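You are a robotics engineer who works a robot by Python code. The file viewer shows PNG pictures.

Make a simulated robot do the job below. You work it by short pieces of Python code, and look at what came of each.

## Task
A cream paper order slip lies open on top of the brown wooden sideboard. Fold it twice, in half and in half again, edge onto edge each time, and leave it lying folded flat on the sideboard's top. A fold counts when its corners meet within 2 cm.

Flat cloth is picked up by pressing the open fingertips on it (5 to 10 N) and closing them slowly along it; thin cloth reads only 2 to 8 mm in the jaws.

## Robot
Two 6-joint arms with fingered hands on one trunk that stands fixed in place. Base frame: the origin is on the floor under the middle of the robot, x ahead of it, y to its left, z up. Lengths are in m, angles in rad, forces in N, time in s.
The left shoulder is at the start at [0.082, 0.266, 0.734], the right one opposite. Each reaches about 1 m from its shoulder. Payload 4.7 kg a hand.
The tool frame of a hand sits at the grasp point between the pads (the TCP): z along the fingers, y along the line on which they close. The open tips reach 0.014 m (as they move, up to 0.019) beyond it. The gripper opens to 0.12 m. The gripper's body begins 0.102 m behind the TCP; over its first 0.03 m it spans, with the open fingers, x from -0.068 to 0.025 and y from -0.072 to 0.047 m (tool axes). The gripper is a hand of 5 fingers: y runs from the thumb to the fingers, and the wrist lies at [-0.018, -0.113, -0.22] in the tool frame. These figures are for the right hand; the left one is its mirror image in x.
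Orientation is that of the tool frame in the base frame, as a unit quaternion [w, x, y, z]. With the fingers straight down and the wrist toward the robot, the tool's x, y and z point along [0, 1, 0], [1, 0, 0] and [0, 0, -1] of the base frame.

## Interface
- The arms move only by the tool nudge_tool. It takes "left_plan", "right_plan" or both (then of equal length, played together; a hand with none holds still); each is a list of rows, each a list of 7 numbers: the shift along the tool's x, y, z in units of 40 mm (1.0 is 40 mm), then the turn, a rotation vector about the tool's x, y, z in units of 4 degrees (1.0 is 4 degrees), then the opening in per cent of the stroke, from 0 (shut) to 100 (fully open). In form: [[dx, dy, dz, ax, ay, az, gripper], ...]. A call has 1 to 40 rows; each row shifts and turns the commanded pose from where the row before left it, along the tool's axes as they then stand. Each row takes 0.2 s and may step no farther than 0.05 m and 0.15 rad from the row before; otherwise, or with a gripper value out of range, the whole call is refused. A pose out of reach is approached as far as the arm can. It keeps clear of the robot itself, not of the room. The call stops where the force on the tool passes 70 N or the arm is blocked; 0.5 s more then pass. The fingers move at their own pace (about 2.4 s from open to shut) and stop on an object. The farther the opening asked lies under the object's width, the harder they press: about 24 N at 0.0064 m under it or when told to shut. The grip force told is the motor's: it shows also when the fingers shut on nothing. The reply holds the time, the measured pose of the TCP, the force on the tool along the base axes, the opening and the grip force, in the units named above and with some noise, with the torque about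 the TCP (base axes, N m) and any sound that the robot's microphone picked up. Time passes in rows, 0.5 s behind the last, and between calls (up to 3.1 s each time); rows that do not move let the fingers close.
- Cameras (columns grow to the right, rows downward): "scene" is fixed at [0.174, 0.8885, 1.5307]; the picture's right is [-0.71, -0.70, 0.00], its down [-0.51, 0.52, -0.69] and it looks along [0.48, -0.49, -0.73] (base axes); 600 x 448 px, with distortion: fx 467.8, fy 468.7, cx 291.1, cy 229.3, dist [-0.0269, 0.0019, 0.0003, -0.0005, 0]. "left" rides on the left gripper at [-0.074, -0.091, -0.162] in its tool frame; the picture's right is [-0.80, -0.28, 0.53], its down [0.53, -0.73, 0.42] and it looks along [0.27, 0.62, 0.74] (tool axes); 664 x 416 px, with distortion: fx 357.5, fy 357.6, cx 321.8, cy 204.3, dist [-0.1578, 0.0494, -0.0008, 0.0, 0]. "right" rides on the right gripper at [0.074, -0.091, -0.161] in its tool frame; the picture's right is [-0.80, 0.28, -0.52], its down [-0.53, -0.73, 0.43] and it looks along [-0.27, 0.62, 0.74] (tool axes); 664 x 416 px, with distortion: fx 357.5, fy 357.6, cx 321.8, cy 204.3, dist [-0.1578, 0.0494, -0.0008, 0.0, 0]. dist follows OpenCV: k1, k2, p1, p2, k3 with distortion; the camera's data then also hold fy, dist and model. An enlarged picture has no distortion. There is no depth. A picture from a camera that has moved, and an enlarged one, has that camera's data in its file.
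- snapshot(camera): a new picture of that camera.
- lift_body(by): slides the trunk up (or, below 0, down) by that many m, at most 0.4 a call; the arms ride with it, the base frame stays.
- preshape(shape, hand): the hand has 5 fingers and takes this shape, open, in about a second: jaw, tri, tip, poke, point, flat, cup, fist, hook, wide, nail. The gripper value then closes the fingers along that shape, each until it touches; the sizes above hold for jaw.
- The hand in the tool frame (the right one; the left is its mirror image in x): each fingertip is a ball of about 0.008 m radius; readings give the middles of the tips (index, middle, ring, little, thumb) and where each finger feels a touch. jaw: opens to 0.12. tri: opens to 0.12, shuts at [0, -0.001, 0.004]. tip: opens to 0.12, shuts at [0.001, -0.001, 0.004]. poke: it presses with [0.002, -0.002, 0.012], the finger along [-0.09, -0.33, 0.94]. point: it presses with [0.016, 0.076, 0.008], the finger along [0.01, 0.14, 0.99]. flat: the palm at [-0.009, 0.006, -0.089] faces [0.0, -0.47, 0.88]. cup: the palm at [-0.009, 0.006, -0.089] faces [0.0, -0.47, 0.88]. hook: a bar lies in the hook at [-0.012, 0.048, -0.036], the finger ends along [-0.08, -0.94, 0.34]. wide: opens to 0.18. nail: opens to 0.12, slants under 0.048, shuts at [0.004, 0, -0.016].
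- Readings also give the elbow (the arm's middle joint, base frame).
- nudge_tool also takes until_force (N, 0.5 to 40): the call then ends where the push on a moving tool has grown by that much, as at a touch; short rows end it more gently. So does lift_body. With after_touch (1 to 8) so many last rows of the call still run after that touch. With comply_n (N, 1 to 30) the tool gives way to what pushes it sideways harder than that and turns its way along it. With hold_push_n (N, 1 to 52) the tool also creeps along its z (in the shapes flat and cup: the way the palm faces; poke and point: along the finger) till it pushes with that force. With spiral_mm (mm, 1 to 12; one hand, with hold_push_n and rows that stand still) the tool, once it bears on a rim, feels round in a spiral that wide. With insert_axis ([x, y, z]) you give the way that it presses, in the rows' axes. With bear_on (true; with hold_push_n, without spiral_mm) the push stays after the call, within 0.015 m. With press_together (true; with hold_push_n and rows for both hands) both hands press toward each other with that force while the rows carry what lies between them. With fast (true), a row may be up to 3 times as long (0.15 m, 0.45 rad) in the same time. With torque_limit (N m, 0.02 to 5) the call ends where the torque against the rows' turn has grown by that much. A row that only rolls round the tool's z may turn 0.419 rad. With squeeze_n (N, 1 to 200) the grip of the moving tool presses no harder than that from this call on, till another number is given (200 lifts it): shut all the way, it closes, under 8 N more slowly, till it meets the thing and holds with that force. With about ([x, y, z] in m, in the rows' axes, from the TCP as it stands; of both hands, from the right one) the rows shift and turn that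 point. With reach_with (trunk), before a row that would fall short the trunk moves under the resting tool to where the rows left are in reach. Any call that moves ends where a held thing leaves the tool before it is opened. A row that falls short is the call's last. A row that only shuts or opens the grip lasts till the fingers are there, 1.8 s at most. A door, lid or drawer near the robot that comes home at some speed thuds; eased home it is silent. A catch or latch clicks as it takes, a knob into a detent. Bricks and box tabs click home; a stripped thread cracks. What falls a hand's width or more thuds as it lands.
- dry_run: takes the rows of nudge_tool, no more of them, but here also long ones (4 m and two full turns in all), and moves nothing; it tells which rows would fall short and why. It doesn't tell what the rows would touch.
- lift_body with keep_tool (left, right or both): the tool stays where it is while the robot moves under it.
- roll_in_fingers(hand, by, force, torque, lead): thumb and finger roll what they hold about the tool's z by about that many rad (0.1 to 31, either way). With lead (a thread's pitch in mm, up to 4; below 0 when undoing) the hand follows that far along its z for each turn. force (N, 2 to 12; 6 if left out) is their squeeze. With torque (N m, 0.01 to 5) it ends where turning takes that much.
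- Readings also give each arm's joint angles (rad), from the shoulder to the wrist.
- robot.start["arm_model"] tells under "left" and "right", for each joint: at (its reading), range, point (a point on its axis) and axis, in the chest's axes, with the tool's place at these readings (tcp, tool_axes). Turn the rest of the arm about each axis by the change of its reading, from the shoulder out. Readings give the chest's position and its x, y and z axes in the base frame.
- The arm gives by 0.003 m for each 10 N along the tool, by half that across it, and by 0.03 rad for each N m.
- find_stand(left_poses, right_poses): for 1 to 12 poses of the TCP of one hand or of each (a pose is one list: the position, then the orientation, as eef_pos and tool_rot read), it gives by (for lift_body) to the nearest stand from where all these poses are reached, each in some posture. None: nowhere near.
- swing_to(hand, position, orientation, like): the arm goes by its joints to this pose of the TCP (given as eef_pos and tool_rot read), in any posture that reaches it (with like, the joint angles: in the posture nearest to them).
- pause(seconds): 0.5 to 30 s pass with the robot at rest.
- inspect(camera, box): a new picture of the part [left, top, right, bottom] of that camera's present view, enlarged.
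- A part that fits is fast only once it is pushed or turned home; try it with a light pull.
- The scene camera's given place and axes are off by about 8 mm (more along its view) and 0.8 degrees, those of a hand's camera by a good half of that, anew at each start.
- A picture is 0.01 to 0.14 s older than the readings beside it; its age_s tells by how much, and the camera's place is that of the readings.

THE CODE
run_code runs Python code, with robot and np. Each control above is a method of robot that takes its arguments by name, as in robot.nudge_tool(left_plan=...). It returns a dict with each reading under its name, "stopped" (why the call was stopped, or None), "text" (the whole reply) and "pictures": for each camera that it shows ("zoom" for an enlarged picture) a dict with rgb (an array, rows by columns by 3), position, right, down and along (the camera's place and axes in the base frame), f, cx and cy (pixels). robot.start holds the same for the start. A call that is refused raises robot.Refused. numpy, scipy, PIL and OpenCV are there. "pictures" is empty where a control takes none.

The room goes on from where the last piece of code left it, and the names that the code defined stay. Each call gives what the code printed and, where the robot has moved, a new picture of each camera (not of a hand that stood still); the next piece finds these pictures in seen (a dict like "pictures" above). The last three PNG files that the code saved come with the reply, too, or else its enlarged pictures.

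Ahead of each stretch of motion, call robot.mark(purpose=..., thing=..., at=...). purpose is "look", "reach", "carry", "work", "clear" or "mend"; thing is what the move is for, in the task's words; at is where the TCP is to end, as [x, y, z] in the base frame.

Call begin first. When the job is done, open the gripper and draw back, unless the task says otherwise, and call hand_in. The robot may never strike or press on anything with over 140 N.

Request:
begin()

```text
The code runs in /workdir/runs/start0.
t: 0.0
left_eef_pos: [0.4093, 0.5052, 0.9363]
left_tool_rot: [0.0, 0.708, 0.706, 0.0]
left_ft_force: [0.8, 0.1, -0.3]
left_ft_torque: [0.02, 0.0, 0.03]
left_finger_gap: 0.1195
left_grasp_force: 0.0
left_shape: jaw
left_fingertips: [[-0.0063, 0.0687, 0.0047], [0.0133, 0.0679, 0.0049], [0.0322, 0.069, 0.0002], [0.0509, 0.0668, -0.0221], [0.0, -0.0695, 0.0026]]
left_joint angles: [0.592, 2.274, 0.0, 1.751, 2.194, -1.388, 0.309]
left_elbow: [0.017, 0.594, 0.9986]
right_eef_pos: [0.7079, 0.014, 1.0233]
right_tool_rot: [0.0, 0.707, 0.707, -0.001]
right_ft_force: [0.8, -0.3, 0.0]
right_ft_torque: [0.02, 0.02, 0.0]
right_finger_gap: 0.1198
right_grasp_force: 0.0
right_shape: jaw
right_fingertips: [[0.0067, 0.0684, 0.0038], [-0.0127, 0.0682, 0.0058], [-0.0327, 0.0692, 0.0001], [-0.0506, 0.0664, -0.0217], [-0.0001, -0.0694, 0.003]]
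right_joint angles: [2.133, 0.164, 0.0, 0.586, 0.244, -2.004, 0.429]
right_elbow: [0.4318, -0.126, 0.9884]
trunk travel left (down, up): [-0.207, 0.733]
chest position: [0.0026, 0.0017, 0.7301]
chest axes: [[1.0, -0.0002, -0.0033], [0.0002, 1.0, -0.0024], [0.0033, 0.0024, 1.0]]
at 0 s; pictures: scene, right, left
```

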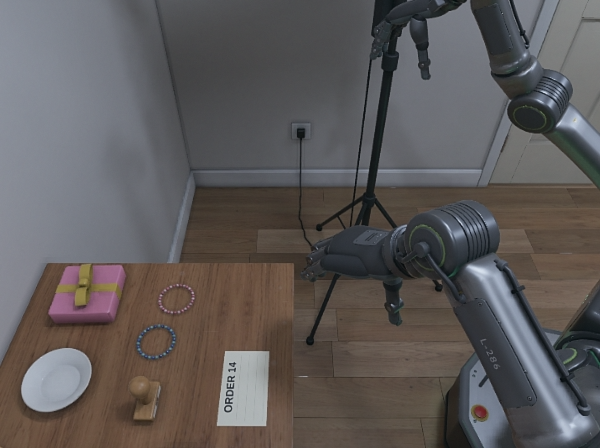

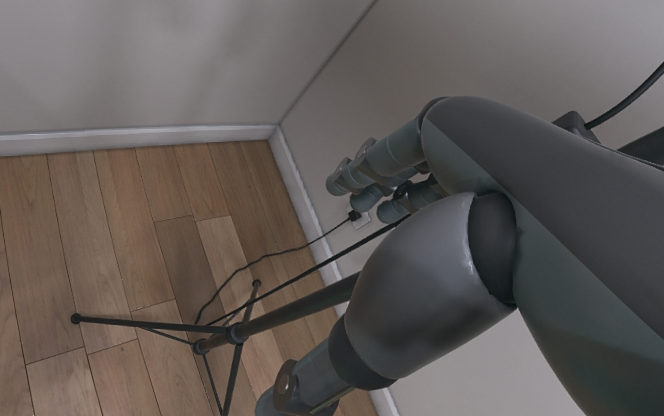

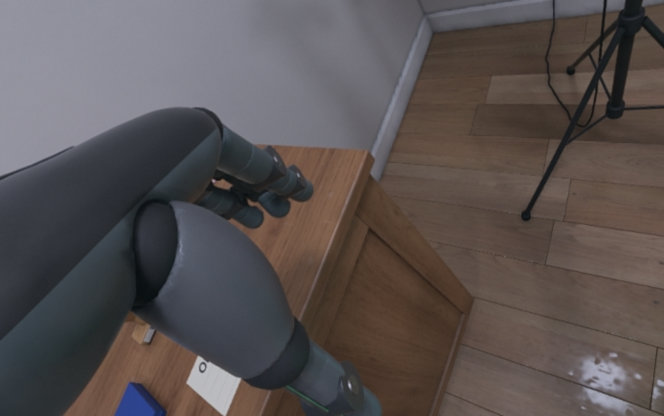

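```python
import numpy as np, cv2
from PIL import Image
print(robot.start.keys())
for k,v in robot.start['pictures'].items():
    print(k,{a:(b if a!='rgb' else b.shape) for a,b in v.items()})
print(robot.start['arm_model'])
r=robot.inspect(camera='scene',box=[180,320,340,440])
z=r['pictures']['zoom']; print({a:(b if a!='rgb' else b.shape) for a,b in z.items()})
Image.fromarray(z['rgb']).save('a.png')
r=robot.inspect(camera='scene',box=[0,224,300,448])
Image.fromarray(r['pictures']['zoom']['rgb']).save('b.png')
r=robot.inspect(camera='left',box=[100,300,300,416])
Image.fromarray(r['pictures']['zoom']['rgb']).save('c.png')
```

```text
dict_keys(['stopped', 'text', 't', 'left_eef_pos', 'left_tool_rot', 'left_ft_force', 'left_ft_torque', 'left_finger_gap', 'left_grasp_force', 'left_shape', 'left_fingertips', 'left_joint angles', 'left_elbow', 'right_eef_pos', 'right_tool_rot', 'right_ft_force', 'right_ft_torque', 'right_finger_gap', 'right_grasp_force', 'right_shape', 'right_fingertips', 'right_joint angles', 'right_elbow', 'trunk travel left (down, up)', 'chest position', 'chest axes', 'pictures', 'arm_model'])
scene {'position': array([0.174 , 0.8885, 1.5307]), 'right': array([-0.7101, -0.7041,  0.    ]), 'down': array([-0.5113,  0.5157, -0.6875]), 'along': array([ 0.484 , -0.4882, -0.7262]), 'f': 467.8, 'cx': 291.1, 'cy': 229.3, 'fy': 468.7, 'dist': array([-0.0269,  0.0019,  0.0003, -0.0005,  0.    ]), 'model': 'radial', 'age_s': 0.036, 'rgb': (448, 600, 3)}
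right {'position': array([0.6186, 0.0879, 1.1849]), 'right': array([ 0.2785, -0.8033,  0.5264]), 'down': array([-0.7328, -0.5319, -0.4242]), 'along': array([ 0.6208, -0.2675, -0.7369]), 'f': 357.5, 'cx': 321.8, 'cy': 204.3, 'fy': 357.6, 'dist': array([-0.1578,  0.0494, -0.0008,  0.    ,  0.    ]), 'model': 'radial', 'age_s': 0.027, 'rgb': (416, 664, 3)}
left {'position': array([0.3189, 0.4307, 1.0978]), 'right': array([-0.2822, -0.803 , -0.5249]), 'down': array([-0.7316,  0.5341, -0.4237]), 'along': array([ 0.6206,  0.2644, -0.7382]), 'f': 357.5, 'cx': 321.8, 'cy': 204.3, 'fy': 357.6, 'dist': array([-0.1578,  0.0494, -0.0008,  0.    ,  0.    ]), 'model': 'radial', 'age_s': 0.054, 'rgb': (416, 664, 3)}
{'left': {'at': [0.59167, 2.27504, 0.0, 1.74987, 2.1937, -1.38806, 0.30823], 'range': [[-1.15192, 2.96706], [-0.40143, 2.56563], [0.0, 0.0], [0.03491, 2.51327], [-2.86234, 2.86234], [-2.00713, 2.00713], [-3.00197, 3.00197]], 'point': [[0.0676, 0.1895, 0.001], [0.0801, 0.264, 0.0049], [0.0517, 0.3639, 0.0797], [0.0124, 0.5918, 0.2718], [0.0993, 0.5842, 0.3376], [0.2887, 0.5171, 0.4313], [0.3221, 0.5173, 0.3876]], 'axis': [[0.001, -0.9546, -0.2978], [0.8283, -0.1661, 0.5352], [0.0, 0.0, 0.0], [0.5148, 0.6027, -0.6097], [-0.8544, 0.3025, -0.4225], [-0.2433, -0.9514, -0.189], [-0.6067, -0.0028, 0.7949]], 'slides': [False, False, False, False, False, False, False], 'tcp': [0.4034, 0.5002, 0.2116], 'tool_axes': [[0.0022, 1.0, 0.0052], [1.0, -0.0023, 0.0061], [0.0061, 0.0052, -1.0]]}, 'right': {'at': [2.13227, 0.16406, 0.0, 0.58573, 0.24487, -2.00434, 0.42883], 'range': [[-1.15192, 2.96706], [-0.40143, 2.56563], [0.0, 0.0], [0.03491, 2.51327], [-2.86234, 2.86234], [-2.00713, 2.00713], [-3.00197, 3.00197]], 'point': [[0.0676, -0.193, 0.0001], [0.0864, -0.2585, 0.0327], [0.1936, -0.2221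, 0.0926], [0.4265, -0.1291, 0.2584], [0.4978, -0.0917, 0.3322], [0.5869, -0.0087, 0.5175], [0.6203, -0.0086, 0.4737]], 'axis': [[-0.001, -0.956, 0.2932], [0.5351, -0.2482, -0.8075], [0.0, 0.0, 0.0], [0.1136, -0.9261, 0.3599], [0.4018, 0.3741, 0.8358], [0.3305, -0.9105, 0.2487], [0.6062, 0.0028, -0.7953]], 'slides': [False, False, False, False, False, False, False], 'tcp': [0.7016, 0.0099, 0.2979], 'tool_axes': [[0.0002, 1.0, 0.0037], [1.0, -0.0002, 0.0055], [0.0055, 0.0037, -1.0]]}}
{'position': array([0.174 , 0.8885, 1.5307]), 'right': array([-0.7101, -0.7041,  0.    ]), 'down': array([-0.5113,  0.5157, -0.6875]), 'along': array([ 0.484 , -0.4882, -0.7262]), 'f': 1727.2, 'cx': 415.4, 'cy': -334.6, 'age_s': 0.036, 'rgb': (447, 600, 3)}
at 0 s; pictures: a.png, b.png, c.png
```

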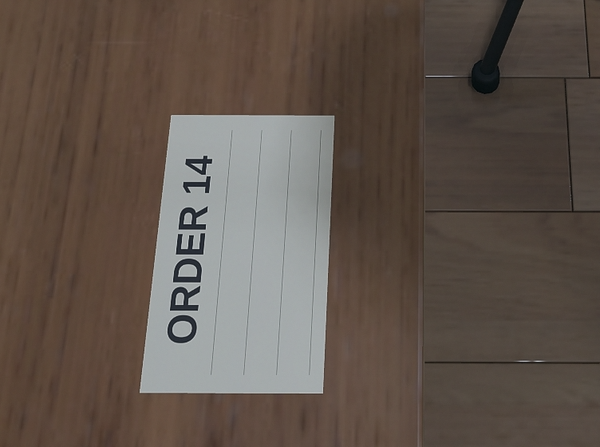

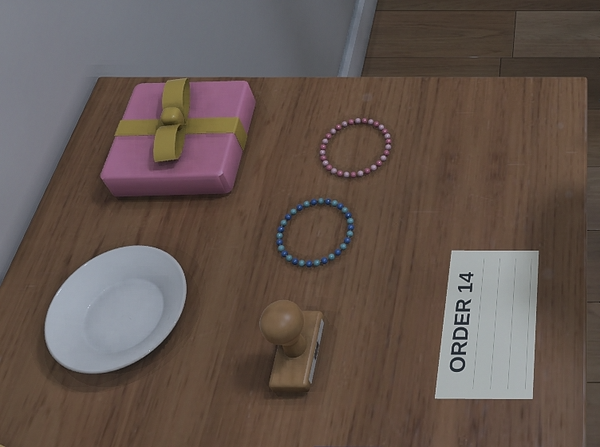

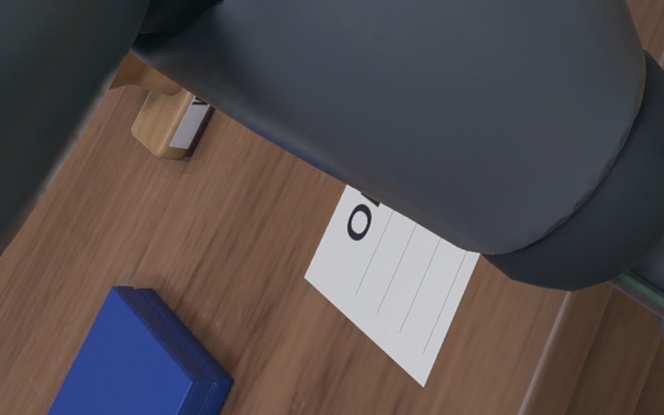

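```python
def ray(cam,u,v):
    if 'dist' in cam and cam['dist'] is not None:
        K=np.array([[cam['f'],0,cam['cx']],[0,cam.get('fy',cam['f']),cam['cy']],[0,0,1]])
        p=cv2.undistortPoints(np.array([[[u,v]]],float),K,np.array(cam['dist'],float))[0,0]
    else:
        p=[(u-cam['cx'])/cam['f'],(v-cam['cy'])/cam['f']]
    d=p[0]*np.array(cam['right'])+p[1]*np.array(cam['down'])+np.array(cam['along'])
    return np.array(cam['position'],float),d/np.linalg.norm(d)
def onz(cam,u,v,z):
    o,d=ray(cam,u,v); return o+d*(z-o[2])/d[2]
def tri(rs):
    A=np.zeros((3,3));b=np.zeros(3)
    for o,d in rs:
        M=np.eye(3)-np.outer(d,d);A+=M;b+=M@o
    p=np.linalg.solve(A,b)
    return p,[np.linalg.norm(np.cross(p-o,d)) for o,d in rs]
def proj(cam,P):
    P=np.array(P,float)-cam['position']
    c=np.array([P@cam['right'],P@cam['down'],P@cam['along']])
    x,y=c[0]/c[2],c[1]/c[2]
    if 'dist' in cam:
        k1,k2,p1,p2,k3=cam['dist'];r2=x*x+y*y;s=1+k1*r2+k2*r2*r2
        x,y=x*s+2*p1*x*y+p2*(r2+2*x*x),y*s+p1*(r2+2*y*y)+2*p2*x*y
    return np.array([cam['f']*x+cam['cx'],cam.get('fy',cam['f'])*y+cam['cy']])
np.set_printoptions(precision=4,suppress=True)
zs=z; zl=r['pictures']['zoom']
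print(tri([ray(zs,140,392),ray(zl,305,277)]))
print(tri([ray(zs,323,393),ray(zl,424,386)]))
S0=robot.start['pictures']['scene'];L0=robot.start['pictures']['left']
print('table corner',tri([ray(S0,293.5,263),ray(L0,369,151)]))
print('tripod foot',tri([ray(S0,310,341),ray(L0,526,216)]))
for zz in [0.74,0.76,0.78,0.8]:
    c=[onz(zs,*p,zz) for p in [(171,115),(334,116),(323,393),(140,392)]]
    print(zz,np.array(c),[np.linalg.norm(c[i]-c[(i+1)%4]) for i in range(4)])
```

```text
(array([0.4517, 0.7739, 0.8008]), [np.float64(0.0028894230878432656), np.float64(0.0028894230878433033)])
(array([0.3979, 0.7206, 0.8003]), [np.float64(0.0032801080924127813), np.float64(0.0032801080924126985)])
table corner (array([0.5908, 0.4617, 0.8041]), [np.float64(0.0011571635546410294), np.float64(0.0011571635546412408)])
tripod foot (array([0.729 , 0.2364, 0.0578]), [np.float64(0.0034917237411234755), np.float64(0.003491723741123564)])
0.74 [[0.5683 0.6663 0.74  ]
 [0.5094 0.6087 0.74  ]
 [0.4127 0.7069 0.74  ]
 [0.4716 0.7647 0.74  ]] [np.float64(0.08245863365811927), np.float64(0.1378537312455558), np.float64(0.08252149819424871), np.float64(0.13796865752803106)]
0.76 [[0.5583 0.672  0.76  ]
 [0.5009 0.6157 0.76  ]
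 [0.4066 0.7115 0.76  ]
 [0.464  0.7678 0.76  ]] [np.float64(0.08037292141180274), np.float64(0.13436685300486892), np.float64(0.08043419584963649), np.float64(0.13447887233698433)]
0.78 [[0.5484 0.6776 0.78  ]
 [0.4924 0.6228 0.78  ]
 [0.4006 0.7161 0.78  ]
 [0.4565 0.771  0.78  ]] [np.float64(0.07828720916548654), np.float64(0.13087997476418212), np.float64(0.07834689350502405), np.float64(0.13098908714593768)]
0.8 [[0.5384 0.6832 0.8   ]
 [0.4839 0.6299 0.8   ]
 [0.3945 0.7207 0.8   ]
 [0.449  0.7741 0.8   ]] [np.float64(0.07620149691917007), np.float64(0.12739309652349523), np.float64(0.07625959116041182), np.float64(0.12749930195489098)]
at 0 s; pictures: none, as the robot has not moved
```

```python
from scipy.spatial.transform import Rotation as Rot
from scipy.optimize import least_squares
AM=robot.start['arm_model']
def q2R(q): return Rot.from_quat([q[1],q[2],q[3],q[0]]).as_matrix()
def R2q(R):
    q=Rot.from_matrix(R).as_quat(); return [float(q[3]),float(q[0]),float(q[1]),float(q[2])]
CH=np.array(robot.start['chest position']); CA=np.array(robot.start['chest axes']).T
def fk(hand,q,ch=None,pts=False):
    m=AM[hand]; ch=CH if ch is None else ch
    R=np.eye(3);t=np.zeros(3);P=[]
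    for i in range(7):
        p=np.array(m['point'][i]);a=np.array(m['axis'][i])
        P.append(ch+CA@(R@p+t))
        if np.linalg.norm(a)<.5: continue
        Ri=Rot.from_rotvec(a/np.linalg.norm(a)*(q[i]-m['at'][i])).as_matrix()
        t=R@(p-Ri@p)+t;R=R@Ri
    pos=ch+CA@(R@np.array(m['tcp'])+t); Rt=CA@R@np.array(m['tool_axes']).T
    return (pos,Rt,np.array(P)) if pts else (pos,Rt)
for h in ['left','right']:
    p,R,P=fk(h,robot.start[h+'_joint angles'],pts=True);print(p,robot.start[h+'_eef_pos']);print(R);print(P)
R0=robot.start['pictures']['right']
print('pole base',tri([ray(S0,368,199),ray(L0,631,18)]),tri([ray(S0,368,199),ray(R0,235,334)]))
print('pole low',tri([ray(S0,362,222),ray(L0,616,110)]))
for nm,p in dict(corner=(293.5,263),edge=(293,440),back=(47,263),stamp=(146,405),brace=(156,342),brace2=(177,299),plate=(57,380)).items(): print(nm,onz(S0,*p,0.8))
print('blue',onz(zl,113,287,0.815),onz(zl,215,385,0.815),onz(zl,235,385,0.8))
r=robot.inspect(camera='scene',box=[200,345,300,435]);Image.fromarray(r['pictures']['zoom']['rgb']).save('a.png')
r=robot.inspect(camera='left',box=[170,345,280,416]);Image.fromarray(r['pictures']['zoom']['rgb']).save('b.png')
```

```text
[0.4068 0.5019 0.9387] [0.4093, 0.5052, 0.9363]
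[[ 0.0033  1.      0.0022]
 [ 1.     -0.0034  0.0018]
 [ 0.0018  0.0022 -1.    ]]
[[0.0702 0.1912 0.7304]
 [0.0828 0.2657 0.7341]
 [0.0547 0.3659 0.8087]
 [0.0162 0.5944 1.0001]
 [0.1033 0.5869 1.0656]
 [0.293  0.5197 1.1588]
 [0.3262 0.5197 1.115 ]]
[0.7051 0.0123 1.0262] [0.7079, 0.014, 1.0233]
[[ 0.0008  1.      0.0038]
 [ 1.     -0.0008  0.0012]
 [ 0.0012  0.0038 -1.    ]]
[[ 0.0702 -0.1913  0.7304]
 [ 0.089  -0.2567  0.7631]
 [ 0.1964 -0.2202  0.8227]
 [ 0.4297 -0.1268  0.9876]
 [ 0.5012 -0.0892  1.0612]
 [ 0.5907 -0.0057  1.2461]
 [ 0.624  -0.0057  1.2022]]
pole base (array([ 0.7672, -0.0562,  0.5188]), [np.float64(0.0011759416956782385), np.float64(0.0011759416956781882)]) (array([ 0.8033, -0.0993,  0.4718]), [np.float64(0.007856986055576406), np.float64(0.007856986055576292)])
pole low (array([0.5918, 0.174 , 0.6665]), [np.float64(0.040857744626142806), np.float64(0.040857744626142826)])
corner [0.5919 0.4601 0.8   ]
edge [0.3502 0.7066 0.8   ]
back [0.9462 0.8121 0.8   ]
stamp [0.5542 0.8335 0.8   ]
brace [0.6379 0.7576 0.8   ]
brace2 [0.6866 0.6774 0.8   ]
plate [0.6949 0.9149 0.8   ]
blue [0.4855 0.8689 0.815 ] [0.4295 0.8056 0.815 ] [0.4317 0.8144 0.8   ]
at 0 s; pictures: a.png, b.png
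```

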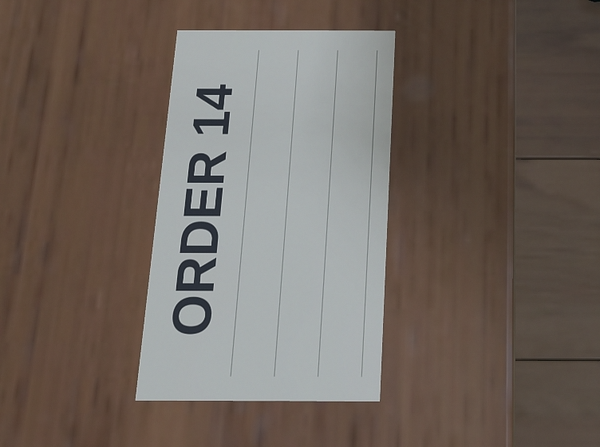

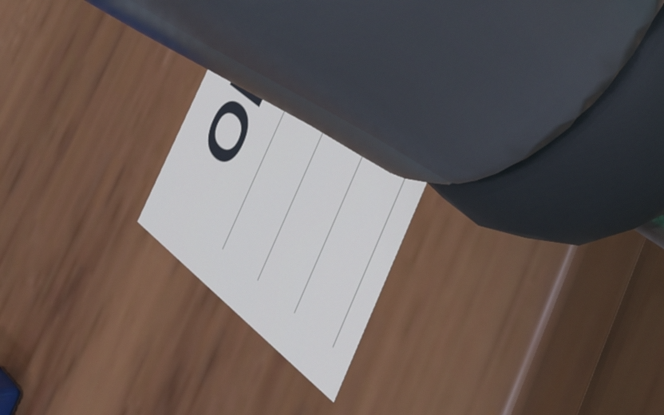

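```python
import time
O=np.array([0.5919,0.4601,0.0]); ang=np.arctan2(0.700,0.714)
T=Rot.from_rotvec([0,0,ang]).as_matrix()   # table frame: V (into the top), U (to the left), Z
def W(v,u=None,z=None):
    p=np.array(v,float) if u is None else np.array([v,u,z],float)
    return O+T@p
def Tb(p): return T.T@(np.array(p)-O)
Rdown=np.array([[0,1,0],[1,0,0],[0,0,-1.]])
def rot(ax,deg):
    a=np.array(ax,float); return Rot.from_rotvec(a/np.linalg.norm(a)*np.radians(deg)).as_matrix()
def ori(pitch=90,yaw=0,roll=0):
    # pitch: tool z below the horizontal (90 down); yaw about Z in the table frame; roll about the heading
    return T@rot([0,0,1],yaw)@rot([1,0,0],roll)@rot([0,1,0],pitch-90)@Rdown
def ik(hand,p,R,q0,ch=None):
    m=AM[hand];idx=[0,1,3,4,5,6];lo=np.array(m['range'])[idx,0];hi=np.array(m['range'])[idx,1]
    def f(x):
        q=np.zeros(7);q[idx]=x;pp,RR=fk(hand,q,ch)
        return np.r_[pp-p,0.2*Rot.from_matrix(RR@R.T).as_rotvec()]
    s=least_squares(f,np.clip(np.array(q0)[idx],lo+1e-4,hi-1e-4),bounds=(lo,hi),max_nfev=60)
    q=np.zeros(7);q[idx]=s.x;return q,np.linalg.norm(s.fun)
qR=np.array(robot.start['right_joint angles']);qL=np.array(robot.start['left_joint angles'])
for lift in [0,0.15,0.3]:
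  for pitch in [45,60,75,90]:
    out=[]
    for u in [0.0,0.05,0.1,0.15,0.2,0.25]:
        q,e=ik('right',W(0.03,u,0.81),ori(pitch,18),qR,CH+[0,0,lift]);out.append(round(e,3))
    print(lift,pitch,out)
print(robot.find_stand(right_poses=[list(W(0.03,0.1,0.81))+R2q(ori(60,18))]))
for p in [(0.7672,-0.0562,0.5),robot.start['right_eef_pos'],robot.start['left_eef_pos'],S0['position']]: print(Tb(p))
```

```text
0 45 [np.float64(0.041), np.float64(0.057), np.float64(0.078), np.float64(0.106), np.float64(0.138), np.float64(0.171)]
0 60 [np.float64(0.014), np.float64(0.029), np.float64(0.059), np.float64(0.092), np.float64(0.127), np.float64(0.162)]
0 75 [np.float64(0.015), np.float64(0.029), np.float64(0.06), np.float64(0.093), np.float64(0.127), np.float64(0.162)]
0 90 [np.float64(0.053), np.float64(0.062), np.float64(0.082), np.float64(0.109), np.float64(0.14), np.float64(0.172)]
0.15 45 [np.float64(0.081), np.float64(0.107), np.float64(0.139), np.float64(0.174), np.float64(0.211), np.float64(0.248)]
0.15 60 [np.float64(0.062), np.float64(0.092), np.float64(0.127), np.float64(0.164), np.float64(0.201), np.float64(0.24)]
0.15 75 [np.float64(0.051), np.float64(0.086), np.float64(0.123), np.float64(0.16), np.float64(0.198), np.float64(0.236)]
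0.15 90 [np.float64(0.062), np.float64(0.095), np.float64(0.129), np.float64(0.166), np.float64(0.203), np.float64(0.24)]
0.3 45 [np.float64(0.105), np.float64(0.141), np.float64(0.18), np.float64(0.221), np.float64(0.263), np.float64(0.306)]
0.3 60 [np.float64(0.1), np.float64(0.138), np.float64(0.177), np.float64(0.218), np.float64(0.26), np.float64(0.302)]
0.3 75 [np.float64(0.1), np.float64(0.138), np.float64(0.178), np.float64(0.218), np.float64(0.26), np.float64(0.302)]
0.3 90 [np.float64(0.109), np.float64(0.146), np.float64(0.184), np.float64(0.224), np.float64(0.264), np.float64(0.306)]
{'stopped': None, 'text': 'by: None', 'by': None, 'pictures': {}}
[-0.2363 -0.4914  0.5   ]
[-0.2295 -0.3998  1.0233]
[-0.0988  0.16    0.9363]
[0.0015 0.5985 1.5307]
at 0 s; pictures: scene
```

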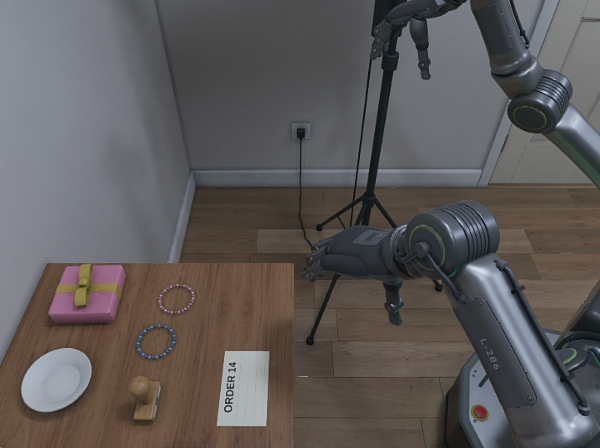

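```python
def ikpt(hand,P,tip,q0,ch,extra=None):
    m=AM[hand];idx=[0,1,3,4,5,6];lo=np.array(m['range'])[idx,0];hi=np.array(m['range'])[idx,1]
    def f(x):
        q=np.zeros(7);q[idx]=x;pp,RR=fk(hand,q,ch)
        return np.r_[pp+RR@tip-P,extra(RR)]
    s=least_squares(f,np.clip(np.array(q0)[idx],lo+1e-4,hi-1e-4),bounds=(lo,hi),max_nfev=100)
    q=np.zeros(7);q[idx]=s.x;return q,np.linalg.norm(s.fun[:3])
for lift in [-0.2,-0.1,0]:
  for pit in [10,25,40]:
    out=[]
    for u in [0.03,0.06,0.1,0.15,0.2]:
        d=np.array([0.018,0.113,0.22]);d/=np.linalg.norm(d)
        q,e=ikpt('right',W(0.03,u,0.81),np.array([0.007,0.008,0.005]),qR,CH+[0,0,lift],lambda R:[0.3*((R@d)[2]+np.sin(np.radians(pit))),0.1*R[2,0]])
        out.append(round(float(e),3))
    p,R,P=fk('right',q,CH+[0,0,lift],True)
    print(lift,pit,out,q,Tb(P[5]),T.T@R[:,2])
```

```text
-0.2 10 [0.0, 0.0, 0.0, 0.0, 0.028] [ 2.405  -0.4014  0.      0.1113  1.4702 -0.5221 -0.5558] [-0.1864  0.0191  0.855 ] [ 0.6572  0.4479 -0.6062]
-0.2 25 [0.003, 0.007, 0.013, 0.022, 0.04] [ 2.4963 -0.4014  0.      0.1412  0.9578 -0.6895  0.006 ] [-0.2159  0.0635  0.8913] [ 0.6065  0.2663 -0.7492]
-0.2 40 [0.033, 0.037, 0.043, 0.051, 0.063] [ 2.5375 -0.4014  0.      0.1606  0.8156 -0.867   0.2044] [-0.2316  0.0853  0.9069] [ 0.521   0.1812 -0.8341]
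-0.1 10 [0.0, 0.0, 0.0, 0.024, 0.059] [ 2.2434 -0.4014  0.      0.0813  1.8327 -0.7622 -1.0387] [-0.1471 -0.0502  0.8842] [ 0.5089  0.5803 -0.6358]
-0.1 25 [0.0, 0.0, 0.0, 0.022, 0.055] [ 2.3399 -0.4014  0.      0.0967  1.4382 -0.7834 -0.6139] [-0.1688 -0.0101  0.9275] [ 0.4731  0.4071 -0.7814]
-0.1 40 [0.009, 0.013, 0.02, 0.038, 0.065] [ 2.4123 -0.4014  0.      0.1132  1.1564 -0.8905 -0.2762] [-0.1885  0.0224  0.958 ] [ 0.403   0.2691 -0.8747]
0 10 [0.0, 0.0, 0.025, 0.063, 0.101] [ 2.0953 -0.4014  0.      0.0665  1.8904 -0.9559 -1.2458] [-0.1231 -0.105   0.9124] [ 0.4087  0.6317 -0.6588]
0 25 [0.0, 0.0, 0.019, 0.056, 0.094] [ 2.1857 -0.4014  0.      0.0744  1.6237 -0.9483 -0.9658] [-0.1364 -0.0725  0.9569] [ 0.3693  0.4798 -0.7959]
0 40 [0.0, 0.007, 0.029, 0.062, 0.098] [ 2.2633 -0.4014  0.      0.0839  1.3869 -0.9918 -0.6917] [-0.1512 -0.0422  0.9933] [ 0.3097  0.3372 -0.8891]
at 0 s; pictures: none, as the robot has not moved
```

```python
from scipy.spatial.transform import Slerp
last=robot.start
def pose(h='left'): return np.array(last[h+'_eef_pos']),q2R(last[h+'_tool_rot'])
def rows_from(poses,grips,h='left',start=None):
    p,R=pose(h) if start is None else start; rows=[]
    for (p2,R2),g in zip(poses,grips):
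        d=R.T@(p2-p)/0.04; w=np.degrees(Rot.from_matrix(R.T@R2).as_rotvec())/4
        rows.append([float(x) for x in d]+[float(x) for x in w]+[float(g)]); p,R=p2,R2
    return rows
def seg(a,b,n,ease=True):
    s=np.arange(1,n+1)/n
    if ease: s=0.5*s+0.5*(3*s**2-2*s**3)
    sl=Slerp([0,1],Rot.from_matrix([a[1],b[1]]))
    return [(a[0]+(b[0]-a[0])*t,sl(min(t,1)).as_matrix()) for t in s]
LOG=[]
def show(r,h='left'):
    global last
    last=r; LOG.append(r)
    p,R=pose(h)
    print('t',r['t'],'stop',r['stopped'],'| tcp',Tb(p),'z',T.T@R[:,2],'y',T.T@R[:,1])
    print('  F',T.T@np.array(r[h+'_ft_force']),'M',T.T@np.array(r[h+'_ft_torque']),'gap',r[h+'_finger_gap'],'grip',r[h+'_grasp_force'],'q',r[h+'_joint angles'])
    print('  tips',np.array(r[h+'_fingertips']).tolist())
    for l in r['text'].split('\n'):
        if not any(l.startswith(k) for k in ['t:','left_eef','left_tool','left_ft','left_finger_gap','left_fingertips','left_grasp','left_shape','left_joint','left_elbow','right_eef','right_tool','right_ft','right_finger_gap','right_fingertips','right_grasp','right_shape','right_joint','right_elbow','trunk','chest']): print('  >',l)
def tipsW(r=None,h='left'):
    r=last if r is None else r
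    return np.array(r[h+'_eef_pos'])+np.array(r[h+'_fingertips'])@q2R(r[h+'_tool_rot']).T
def zoomat(cam,P,half,name,camdata=None):
    c=camdata or robot.snapshot(camera=cam)['pictures'][cam]
    u,v=proj(c,P);H,Wd=c['rgb'].shape[:2];hv=half*H/Wd
    u=np.clip(u,half,Wd-half);v=np.clip(v,hv,H-hv)
    z=robot.inspect(camera=cam,box=[int(u-half),int(v-hv),int(u+half),int(v+hv)])['pictures']['zoom']
    Image.fromarray(z['rgb']).save(name);return z
print('scene',[Tb(onz(zs,*p,0.8)) for p in [(171,115),(334,116),(323,393),(140,392)]])
print('left',Tb(onz(zl,305,277,0.8)),Tb(onz(zl,424,386,0.8)),Tb(onz(zl,570,295,0.8)),Tb(onz(zl,520,410,0.8)))
tgt=(W(0.078,0.258,0.85),ori(90,0))
ps=seg(pose(),tgt,10)
rows=rows_from(ps,np.linspace(92,25,10))
print(robot.dry_run(left_plan=rows)['text'])
q=qL
for p,R in ps[::3]:
    q,e=ik('left',p,R,q);print(q,e,Tb(fk('left',q,pts=True)[2][3]))
for pit in [75,60,45,30,15]:
    q,e=ik('left',W(0.04,0.258,0.82),ori(pit,0),q);P=fk('left',q,pts=True)[2];print(pit,q,round(e,4),Tb(P[3]),Tb(P[5]))
```

```text
scene [array([0.118 , 0.1968, 0.8   ]), array([0.0418, 0.1969, 0.8   ]), array([0.0415, 0.3242, 0.8   ]), array([0.1178, 0.3243, 0.8   ])]
left [0.1235 0.3211 0.8   ] [0.0472 0.3203 0.8   ] [0.0055 0.271  0.8   ] [0.0068 0.3063 0.8   ]
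left hand would fall short: row 8 (row 8: the arm can't take that pose from this posture; short by 0.024 m and 0.087 rad; another posture of the arm reaches the last pose; with reach_with the robot looks for a place from which the rows are in reach)
left fingertips at the last pose, as now bent (base frame): [[0.52, 0.74, 0.848], [0.506, 0.755, 0.847], [0.492, 0.77, 0.852], [0.478, 0.781, 0.874], [0.417, 0.649, 0.848]]
[ 0.6006  2.2322  0.      1.7466  2.127  -1.4165  0.3569] 5.3464541610074705e-08 [-0.3039  0.5007  0.9886]
[ 0.6783  2.056   0.      1.7336  1.8342 -1.5905  0.5702] 1.0287175706605728e-08 [-0.2522  0.5022  0.9371]
[ 0.6795  1.9231  0.      1.6662  1.5605 -1.7291  0.7202] 0.002286540321072098 [-0.2135  0.4913  0.8972]
[ 0.6398  1.8646  0.      1.6004  1.3998 -1.7622  0.8047] 2.9800757993244365e-11 [-0.1975  0.4851  0.8772]
75 [ 0.5558  1.9222  0.      1.8938  1.2725 -1.7606  1.0646] 0.0456 [-0.2109  0.4903  0.8938] [-0.0986  0.2144  1.0303]
60 [ 0.5046  1.9212  0.      2.1226  1.007  -1.7943  1.2822] 0.0634 [-0.2098  0.49    0.892 ] [-0.1471  0.1806  0.9798]
45 [ 0.3463  1.92    0.      2.3522  0.6406 -1.8697  1.5372] 0.0713 [-0.2072  0.4896  0.8871] [-0.1879  0.1627  0.8994]
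30 [ 0.0597  1.9192  0.      2.4881  0.1646 -1.9542  1.7567] 0.068 [-0.2041  0.4905  0.878 ] [-0.2042  0.1702  0.8091]
15 [-0.2582  1.9183  0.      2.4826 -0.3213 -2.0071  1.9172] 0.0552 [-0.2031  0.4939  0.868 ] [-0.1945  0.1958  0.7323]
at 0 s; pictures: scene
```

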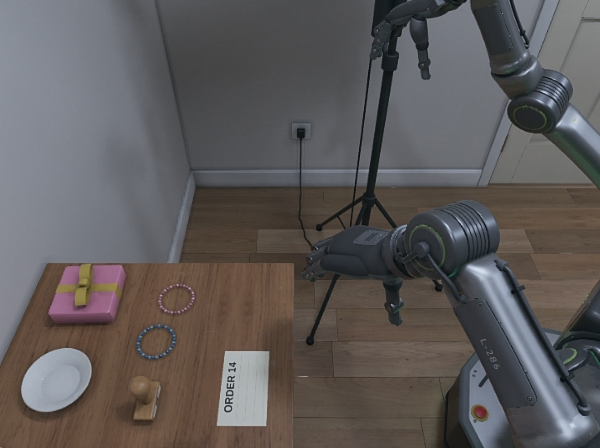

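```python
WR=np.array([0.018,-0.113,-0.22])
def rv(a,t):
    K=np.array([[0,-a[2],a[1]],[a[2],0,-a[0]],[-a[1],a[0],0]]);return np.eye(3)+np.sin(t)*K+(1-np.cos(t))*K@K
def fk(hand,q,ch=None,pts=False):
    m=AM[hand]; ch=CH if ch is None else ch
    R=np.eye(3);t=np.zeros(3);P=[]
    for i in range(7):
        p=np.array(m['point'][i]);a=np.array(m['axis'][i])
        P.append(ch+CA@(R@p+t))
        if i==2: continue
        Ri=rv(a/np.linalg.norm(a),q[i]-m['at'][i])
        t=R@(p-Ri@p)+t;R=R@Ri
    pos=ch+CA@(R@np.array(m['tcp'])+t); Rt=CA@R@np.array(m['tool_axes']).T
    return (pos,Rt,np.array(P)) if pts else (pos,Rt)
def sing(hand,q,ch):
    w=lambda q:fk(hand,q,ch,True)[2][5]
    J=np.array([(w(q+1e-4*np.eye(7)[i])-w(q))/1e-4 for i in [0,1,3]]).T
    return np.linalg.svd(J)[1][-1]*np.sign(np.linalg.det(J))
tests={'down0':(0.08,0.26,0.81,90,0),'down-90':(0.05,0.26,0.81,90,-90),'down+90':(0.05,0.26,0.81,90,90),'p45':(0.04,0.26,0.82,45,0),'p45y-45':(0.06,0.15,0.82,45,-45),'p45u.1':(0.04,0.1,0.82,45,0),'p45y-90':(0.08,0.2,0.82,45,-90),'p120':(0.08,0.26,0.82,120,0)}
for lift in [-0.2,-0.1,0,0.2,0.4,0.5,0.6,0.7]:
    ch=CH+[0,0,lift];print('lift',lift)
    for k,(v,u,zz,pit,yaw) in tests.items():
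        res=[]
        for s in [qL,[0.3,1.0,0,1.6,0.5,-1.2,0.5],[0,0.6,0,1.6,0,-0.5,0]]:
            q,e=ik('left',W(v,u,zz),ori(pit,yaw),s,ch)
            if e<1e-4 and not any(np.abs(q-x)[:4].max()<0.01 for x in res): res.append(q)
        print('   ',k,[(np.round(q,2).tolist(),round(float(sing('left',q,ch)),3),np.round(Tb(fk('left',q,ch,True)[2][3]),2).tolist()) for q in res])
```

```text
lift -0.2
    down0 [([-0.03, 2.52, 0.0, 1.01, 2.2, -1.39, 0.39], -0.111, [-0.3, 0.38, 0.88])]
    down-90 []
    down+90 []
    p45 []
    p45y-45 []
    p45u.1 []
    p45y-90 [([1.29, 1.56, 0.0, 0.75, 2.13, -1.75, -0.7], 0.066, [-0.13, 0.39, 0.66]), ([-0.47, 2.29, 0.0, 0.58, 0.7, 1.67, 1.84], -0.044, [-0.21, 0.39, 0.78])]
    p120 []
lift -0.1
    down0 [([0.21, 2.28, 0.0, 1.4, 1.85, -1.37, 0.68], -0.106, [-0.28, 0.46, 0.91])]
    down-90 []
    down+90 []
    p45 []
    p45y-45 []
    p45u.1 [([0.13, 2.55, 0.0, 2.16, 0.93, -1.13, 1.91], -0.148, [-0.34, 0.4, 0.99])]
    p45y-90 [([0.09, 1.96, 0.0, 1.01, 0.08, 1.36, 1.89], -0.01, [-0.21, 0.49, 0.8])]
    p120 []
lift 0
    down0 []
    down-90 [([0.51, 1.82, 0.0, 1.2, 2.21, -1.74, -0.84], 0.033, [-0.19, 0.48, 0.86]), ([0.14, 2.03, 0.0, 1.18, 2.52, -1.55, -1.03], -0.032, [-0.22, 0.48, 0.92])]
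    down+90 []
    p45 []
    p45y-45 []
    p45u.1 [([-0.06, 2.51, 0.0, 2.32, 0.69, -1.26, 2.2], -0.122, [-0.3, 0.37, 1.07])]
    p45y-90 []
    p120 [([-0.43, 2.43, 0.0, 0.99, 2.49, -1.51, 0.29], -0.101, [-0.22, 0.35, 1.02])]
lift 0.2
    down0 []
    down-90 []
    down+90 [([-0.67, 2.57, 0.0, 1.64, 2.07, -1.31, 2.42], -0.169, [-0.2, 0.28, 1.22])]
    p45 []
    p45y-45 []
    p45u.1 [([0.27, 0.99, 0.0, 2.46, -0.16, -1.81, 0.99], 0.154, [-0.17, 0.39, 0.72])]
    p45y-90 [([-0.27, 1.66, 0.0, 1.28, 0.11, 1.15, 1.39], 0.084, [-0.21, 0.53, 0.96])]
    p120 [([0.4, 1.56, 0.0, 1.44, 1.44, -1.86, 0.73], 0.114, [-0.15, 0.46, 0.95])]
lift 0.4
    down0 [([-0.25, 1.51, 0.0, 1.92, 0.81, -1.1, 1.27], 0.119, [-0.22, 0.54, 1.1])]
    down-90 [([-0.19, 1.49, 0.0, 1.48, 2.11, -1.05, -1.16], 0.131, [-0.21, 0.53, 1.09])]
    down+90 []
    p45 [([-0.46, 1.06, 0.0, 2.23, -0.51, -1.2, 1.6], 0.183, [-0.34, 0.57, 0.94])]
    p45y-45 [([-0.43, 1.23, 0.0, 1.92, -1.02, -0.24, 2.2], 0.185, [-0.29, 0.57, 1.0])]
    p45u.1 [([-0.05, 0.55, 0.0, 2.21, -0.59, -1.25, 1.0], 0.248, [-0.34, 0.38, 0.77])]
    p45y-90 [([-0.04, 1.2, 0.0, 1.07, 2.75, -1.26, -1.75], 0.135, [-0.21, 0.5, 0.97])]
    p120 [([0.16, 1.33, 0.0, 1.48, 1.23, -1.61, 0.73], 0.163, [-0.17, 0.47, 1.03])]
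lift 0.5
    down0 [([-0.18, 1.18, 0.0, 1.82, 0.59, -1.15, 1.1], 0.196, [-0.25, 0.52, 1.07])]
    down-90 [([-0.11, 1.25, 0.0, 1.37, 1.88, -1.12, -1.21], 0.165, [-0.22, 0.51, 1.09])]
    down+90 []
    p45 [([-0.42, 0.77, 0.0, 2.01, -0.73, -0.95, 1.57], 0.251, [-0.4, 0.53, 0.95])]
    p45y-45 [([-0.34, 0.95, 0.0, 1.72, 1.06, 0.1, -0.12], 0.223, [-0.33, 0.54, 0.99])]
    p45u.1 [([-0.12, 0.41, 0.0, 1.99, -0.79, -0.99, 1.15], 0.274, [-0.4, 0.36, 0.84])]
    p45y-90 [([0.09, 1.02, 0.0, 0.78, 2.57, -1.42, -1.87], 0.1, [-0.21, 0.44, 1.01])]
    p120 [([0.13, 1.15, 0.0, 1.4, 1.06, -1.53, 0.66], 0.177, [-0.18, 0.45, 1.06])]
lift 0.6
    down0 [([-0.14, 0.95, 0.0, 1.64, 0.43, -1.05, 0.95], 0.217, [-0.28, 0.49, 1.08])]
    down-90 [([-0.03, 1.05, 0.0, 1.17, 1.74, -1.15, -1.37], 0.156, [-0.23, 0.47, 1.12])]
    down+90 []
    p45 [([-0.37, 0.59, 0.0, 1.74, -1.02, -0.75, 1.74], 0.243, [-0.44, 0.48, 0.99])]
    p45y-45 [([-0.25, 0.75, 0.0, 1.44, 0.03, 0.26, 0.72], 0.203, [-0.35, 0.48, 1.02])]
    p45u.1 [([-0.13, 0.31, 0.0, 1.71, -1.05, -0.79, 1.42], 0.243, [-0.43, 0.34, 0.92])]
    p45y-90 []
    p120 [([0.15, 0.98, 0.0, 1.23, 0.91, -1.41, 0.54], 0.167, [-0.2, 0.42, 1.1])]
lift 0.7
    down0 [([-0.09, 0.77, 0.0, 1.39, 0.31, -0.86, 0.84], 0.195, [-0.3, 0.44, 1.12])]
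    down-90 [([0.1, 0.88, 0.0, 0.84, 1.66, -1.15, -1.63], 0.111, [-0.23, 0.41, 1.16])]
    down+90 [([0.24, 0.62, 0.0, 1.12, 0.08, -1.79, 2.13], 0.159, [-0.24, 0.31, 1.1])]
    p45 [([-0.28, 0.47, 0.0, 1.39, -1.43, -0.64, 2.11], 0.199, [-0.44, 0.43, 1.06])]
    p45y-45 [([-0.12, 0.61, 0.0, 1.06, -0.1, 0.52, 0.69], 0.149, [-0.35, 0.42, 1.08])]
    p45u.1 [([-0.08, 0.25, 0.0, 1.36, -1.43, -0.69, 1.84], 0.196, [-0.43, 0.31, 1.02])]
    p45y-90 []
    p120 [([0.21, 0.84, 0.0, 0.95, 0.8, -1.24, 0.39], 0.129, [-0.21, 0.37, 1.16])]
at 0 s; pictures: none, as the robot has not moved
```

```python
pR,RR=fk('right',qR);q=qR
for lift in np.arange(0,0.56,0.05):
    ch=CH+[0,0,lift];q,e=ik('right',pR,RR,q,ch);print(round(lift,2),q,round(e,4),fk('right',q,ch,True)[2][3])
print('start sing',sing('left',qL,CH))
for (v,u,zz,pit,yaw) in [(0.08,0.26,0.9,90,0),(0.12,0.22,0.9,90,0),(0.08,0.24,0.9,105,0),(0.08,0.2,0.9,95,0),(0.10,0.18,0.9,90,-10)]:
    q=np.array([-0.18,1.18,0,1.82,0.59,-1.15,1.1]);print((v,u,zz,pit,yaw))
    for lift in np.arange(0.5,-0.01,-0.1):
        ch=CH+[0,0,lift];q,e=ik('left',W(v,u,zz),ori(pit,yaw),q,ch);print('  ',round(lift,2),q,round(e,4),round(sing('left',q,ch),3),Tb(fk('left',q,ch,True)[2][3]))
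z1=robot.inspect(camera='scene',box=[300,0,500,150])['pictures']['zoom'];Image.fromarray(z1['rgb']).save('a.png')
```

```text
0.0 [ 2.133  0.164  0.     0.586  0.244 -2.004  0.429] 0.0 [ 0.4297 -0.1268  0.9876]
0.05 [ 2.0677  0.1353  0.      0.6105  0.235  -2.0071  0.429 ] 0.0205 [ 0.4446 -0.1225  1.0103]
0.1 [ 1.987   0.1052  0.      0.6615  0.2223 -2.0071  0.431 ] 0.0388 [ 0.4606 -0.1199  1.0261]
0.15 [ 1.8596  0.0741  0.      0.8065  0.2069 -2.0071  0.4382] 0.0537 [ 0.4813 -0.1229  1.0225]
0.2 [ 1.6069  0.0331  0.      1.2112  0.1678 -2.0071  0.4519] 0.0608 [ 0.5029 -0.1386  0.9644]
0.25 [ 1.4342 -0.0451  0.      1.4369  0.0237 -2.0071  0.4097] 0.0584 [ 0.4948 -0.1299  0.9346]
0.3 [ 1.3004 -0.1439  0.      1.5694 -0.1686 -2.0071  0.3316] 0.049 [ 0.4719 -0.1081  0.9233]
0.35 [ 1.2016 -0.205   0.      1.6253 -0.2662 -2.0071  0.2847] 0.0349 [ 0.4512 -0.0963  0.933 ]
0.4 [ 1.1219 -0.237   0.      1.6424 -0.3    -2.0071  0.2649] 0.0181 [ 0.4349 -0.093   0.9537]
0.45 [ 1.0528 -0.2545  0.      1.6386 -0.3074 -2.0052  0.2584] 0.0 [ 0.421  -0.0936  0.9799]
0.5 [ 0.949  -0.2973  0.      1.6437 -0.3581 -1.9084  0.2267] 0.0 [ 0.3942 -0.0877  0.9971]
0.55 [ 0.8508 -0.3324  0.      1.6318 -0.3954 -1.801   0.205 ] 0.0 [ 0.3673 -0.0835  1.0194]
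start sing -0.10558819096672357
(0.08, 0.26, 0.9, 90, 0)
   0.5 [-0.2368  1.4674  0.      1.9153  0.784  -1.1193  1.2536] 0.0 0.129 [-0.2194  0.54    1.1842]
   0.4 [-0.4016  1.9221  0.      1.9265  1.0568 -0.9018  1.4442] 0.0118 0.0 [-0.2034  0.4953  1.2653]
   0.3 [-0.0979  1.9224  0.      1.847   1.3009 -1.2114  1.1843] 0.0328 -0.0 [-0.2035  0.4914  1.1744]
   0.2 [ 0.1823  1.9229  0.      1.7365  1.4241 -1.4545  0.9965] 0.0329 -0.0 [-0.2057  0.4897  1.0832]
   0.1 [ 0.4424  1.9233  0.      1.6328  1.461  -1.6256  0.8603] 0.0147 -0.0 [-0.2092  0.4898  0.991 ]
   0.0 [ 0.2353  2.2503  0.      1.4359  1.8054 -1.3879  0.7091] 0.0 -0.099 [-0.2762  0.4636  1.0023]
(0.12, 0.22, 0.9, 90, 0)
   0.5 [ 0.0097  1.2724  0.      1.7952  0.7305 -1.2995  1.0498] 0.0 0.18 [-0.1972  0.4939  1.1052]
   0.4 [ 0.0304  1.5156  0.      1.8394  0.9524 -1.3041  1.1197] 0.0 0.12 [-0.1827  0.505   1.1079]
   0.3 [ 0.0555  1.7582  0.      1.8124  1.1935 -1.2612  1.119 ] 0.0 0.051 [-0.1886  0.5008  1.1118]
   0.2 [ 0.2831  1.7978  0.      1.7258  1.3059 -1.4444  0.9867] 0.0 0.04 [-0.186   0.4895  1.0372]
   0.1 [ 0.7769  1.5904  0.      1.5846  1.118  -1.8981  0.7637] 0.0 0.106 [-0.1352  0.4335  0.899 ]
   0.0 [ 1.0619  1.5423  0.      1.4645  1.0037 -2.0071  0.6041] 0.0247 0.118 [-0.1208  0.3996  0.8237]
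(0.08, 0.24, 0.9, 105, 0)
   0.5 [ 0.0055  1.3476  0.      1.7294  1.04   -1.3837  0.9551] 0.0 0.165 [-0.1923  0.5008  1.1361]
   0.4 [ 0.0145  1.5877  0.      1.7572  1.2697 -1.3662  0.9978] 0.0 0.103 [-0.1844  0.5077  1.1381]
   0.3 [ 0.0257  1.8228  0.      1.7139  1.5115 -1.3317  0.9613] 0.0 0.032 [-0.1946  0.4987  1.1377]
   0.2 [ 0.3608  1.7662  0.      1.6177  1.4939 -1.6645  0.869 ] 0.0 0.051 [-0.1793  0.4851  1.0284]
   0.1 [ 0.7665  1.6446  0.      1.4981  1.3358 -2.0071  0.758 ] 0.0101 0.09 [-0.146   0.4457  0.9149]
   0.0 [ 0.9375  1.6946  0.      1.4433  1.3402 -2.0071  0.7101] 0.0487 0.075 [-0.1552  0.4475  0.846 ]
(0.08, 0.2, 0.9, 95, 0)
   0.5 [ 0.0276  1.2585  0.      1.8767  0.7884 -1.4204  1.0847] 0.0 0.18 [-0.1952  0.4891  1.1002]
   0.4 [ 0.0669  1.5023  0.      1.9158  1.0196 -1.4205  1.1584] 0.0 0.12 [-0.1786  0.4998  1.1036]
   0.3 [ 0.1304  1.724   0.      1.8842  1.2506 -1.402   1.1502] 0.0 0.059 [-0.1826  0.4971  1.1003]
   0.2 [ 0.3947  1.7319  0.      1.7931  1.3344 -1.6282  1.0306] 0.0 0.059 [-0.1729  0.4812  1.0168]
   0.1 [ 0.813   1.5774  0.      1.6551  1.2015 -2.0071  0.857 ] 0.0037 0.109 [-0.1317  0.4276  0.8993]
   0.0 [ 0.998   1.6142  0.      1.5689  1.2064 -2.0071  0.769 ] 0.0386 0.099 [-0.1362  0.4241  0.8321]
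(0.1, 0.18, 0.9, 90, -10)
   0.5 [ 0.0371  1.23    0.      1.8519  0.7482 -1.2873  0.9198] 0.0 0.187 [-0.1959  0.4843  1.0891]
   0.4 [ 0.0798  1.4646  0.      1.8976  0.9627 -1.3048  0.9959] 0.0 0.131 [-0.1773  0.4963  1.0882]
   0.3 [ 0.1539  1.6738  0.      1.8732  1.1843 -1.3061  0.9925] 0.0 0.074 [-0.1773  0.4953  1.0803]
   0.2 [ 0.3933  1.7067  0.      1.7872  1.2956 -1.4998  0.8797] 0.0 0.067 [-0.1691  0.4794  1.0068]
   0.1 [ 0.8207  1.5461  0.      1.6433  1.1741 -1.8973  0.7007] 0.0 0.117 [-0.1258  0.4196  0.8907]
   0.0 [ 1.0924  1.5035  0.      1.5154  1.087  -2.0071  0.5622] 0.0239 0.128 [-0.1132  0.3856  0.8197]
at 0 s; pictures: a.png
```

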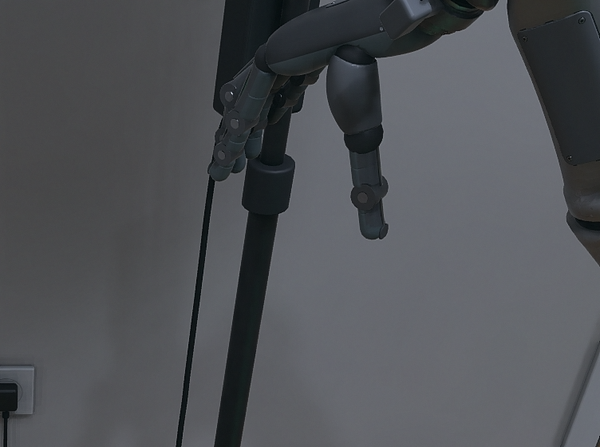

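```python
def vplane(cam,u,v):
    o,d=ray(cam,u,v);n=np.array([-d[1],d[0]]);n/=np.linalg.norm(n);return n,n@o[:2]
pl=[vplane(S0,368,199),vplane(S0,388,60),vplane(L0,631,18),vplane(L0,616,110),vplane(R0,235,334),vplane(R0,340,292)]
A=np.array([p[0] for p in pl]);b=np.array([p[1] for p in pl]);x=np.linalg.lstsq(A,b,rcond=None)[0];print('pole',x,A@x-b)
def bez(P,n,Ra,Rb,ease=True):
    from scipy.special import comb
    s=np.arange(1,n+1)/n
    if ease: s=0.5*s+0.5*(3*s**2-2*s**3)
    sl=Slerp([0,1],Rot.from_matrix([Ra,Rb]));k=len(P)-1
    return [(sum(comb(k,i)*t**i*(1-t)**(k-i)*np.array(P[i]) for i in range(k+1)),sl(min(t,1)).as_matrix()) for t in s]
p0,Rr0=pose('right')
Rr1=rot([0,1,0],-45)@Rdown
psR=bez([p0,p0+[-0.17,-0.02,-0.08],[0.50,-0.2,0.72]],12,Rr0,Rr1)
rowsR=rows_from(psR,[100]*12,'right')
print(np.abs(np.array(rowsR)[:,:3]).max(),robot.dry_run(right_plan=rowsR)['text'])
q=qR
for p,R in psR[::2]+[psR[-1]]:
    q,e=ik('right',p,R,q);print(q,round(e,4),fk('right',q,CH,True)[2][3])
ch=CH+[0,0,0.1]
hov=(W(0.10,0.19,0.89),ori(90,-8))
qh,e=ik('left',*hov,[0.82,1.55,0,1.64,1.17,-1.9,0.7],ch);print(qh,e)
for t in np.linspace(0,1,6):
    q=qL+(qh-qL)*t;p,R,P=fk('left',q,ch,True);print(Tb(p),Tb(P[3]))
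q=qh
for lift in np.arange(0.1,0.51,0.05):
    q,e=ik('left',*hov,q,CH+[0,0,lift]);print(round(lift,2),q,round(e,4),round(sing('left',q,CH+[0,0,lift]),3))
```

```text
pole [ 0.775  -0.0642] [ 0.0024 -0.0031  0.0001  0.0022 -0.0015 -0.0001]
0.7796493944207384 right hand would fall short: row 1, 2, 3, 4, 5, 6, 7, 8, 9, 10, 11, 12 (row 1: joint 5 at its end (1 is at the shoulder); short by 0.017 m and 0.035 rad; the last pose is in reach with the trunk moved by 0.65 m; with reach_with the robot looks for a place from which the rows are in reach)
right fingertips at the last pose, as now bent (base frame): [[0.55, -0.193, 0.765], [0.551, -0.213, 0.764], [0.548, -0.233, 0.768], [0.531, -0.251, 0.783], [0.453, -0.2, 0.669]]
[ 2.1381  0.1523  0.      0.5739  0.2331 -2.0071  0.4205] 0.018 [ 0.4278 -0.1216  0.9876]
[ 2.2089  0.1279  0.      0.4257  0.1928 -2.0071  0.3848] 0.0768 [ 0.4067 -0.1048  1.0071]
[ 2.3694  0.0982  0.      0.0349  0.1291 -1.9423  0.349 ] 0.1485 [ 0.3544 -0.0786  1.0496]
[ 2.3163  0.0785  0.      0.0349  0.0465 -2.0071  0.3398] 0.2285 [ 0.3707 -0.0757  1.0312]
[ 2.2114  0.0874  0.      0.0349 -0.0242 -2.0071  0.3147] 0.3055 [ 0.4033 -0.0889  1.001 ]
[ 2.0869  0.131   0.      0.0349 -0.058  -2.0071  0.2789] 0.3634 [ 0.4397 -0.1188  0.9664]
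[ 2.0359  0.164   0.      0.0349 -0.0459 -2.0071  0.2482] 0.3817 [ 0.4537 -0.1375  0.9532]
[ 0.7452  1.598   0.      1.663   1.2113 -1.8396  0.7507] 5.4018752468676235e-09
[-0.1029  0.1594  1.0387] [-0.3171  0.4989  1.1001]
[-0.0562  0.1795  1.0129] [-0.2752  0.5023  1.0619]
[-0.0112  0.1927  0.9846] [-0.2355  0.4977  1.0216]
[0.0308 0.1988 0.9543] [-0.1989  0.4852  0.9802]
[0.0682 0.1979 0.9226] [-0.166   0.465   0.9386]
[0.1  0.19 0.89] [-0.1376  0.4376  0.8978]
0.1 [ 0.7452  1.598   0.      1.663   1.2113 -1.8396  0.7507] 0.0 0.103
0.15 [ 0.5066  1.7009  0.      1.7388  1.2985 -1.6144  0.8494] 0.0 0.07
0.2 [ 0.2782  1.7912  0.      1.7982  1.3362 -1.3898  0.9393] 0.0 0.041
0.25 [ 0.1305  1.8037  0.      1.845   1.2935 -1.2577  1.0131] 0.0 0.036
0.3 [ 0.0839  1.7145  0.      1.8799  1.1836 -1.2497  1.0491] 0.0 0.062
0.35 [ 0.0619  1.596   0.      1.8984  1.0626 -1.2707  1.0545] 0.0 0.096
0.4 [ 0.0441  1.4711  0.      1.8992  0.9442 -1.2884  1.0363] 0.0 0.129
0.45 [ 0.0277  1.3467  0.      1.882   0.8315 -1.2925  1.    ] 0.0 0.161
0.5 [ 0.0134  1.2263  0.      1.847   0.7265 -1.2784  0.9513] 0.0 0.188
at 0 s; pictures: scene
```

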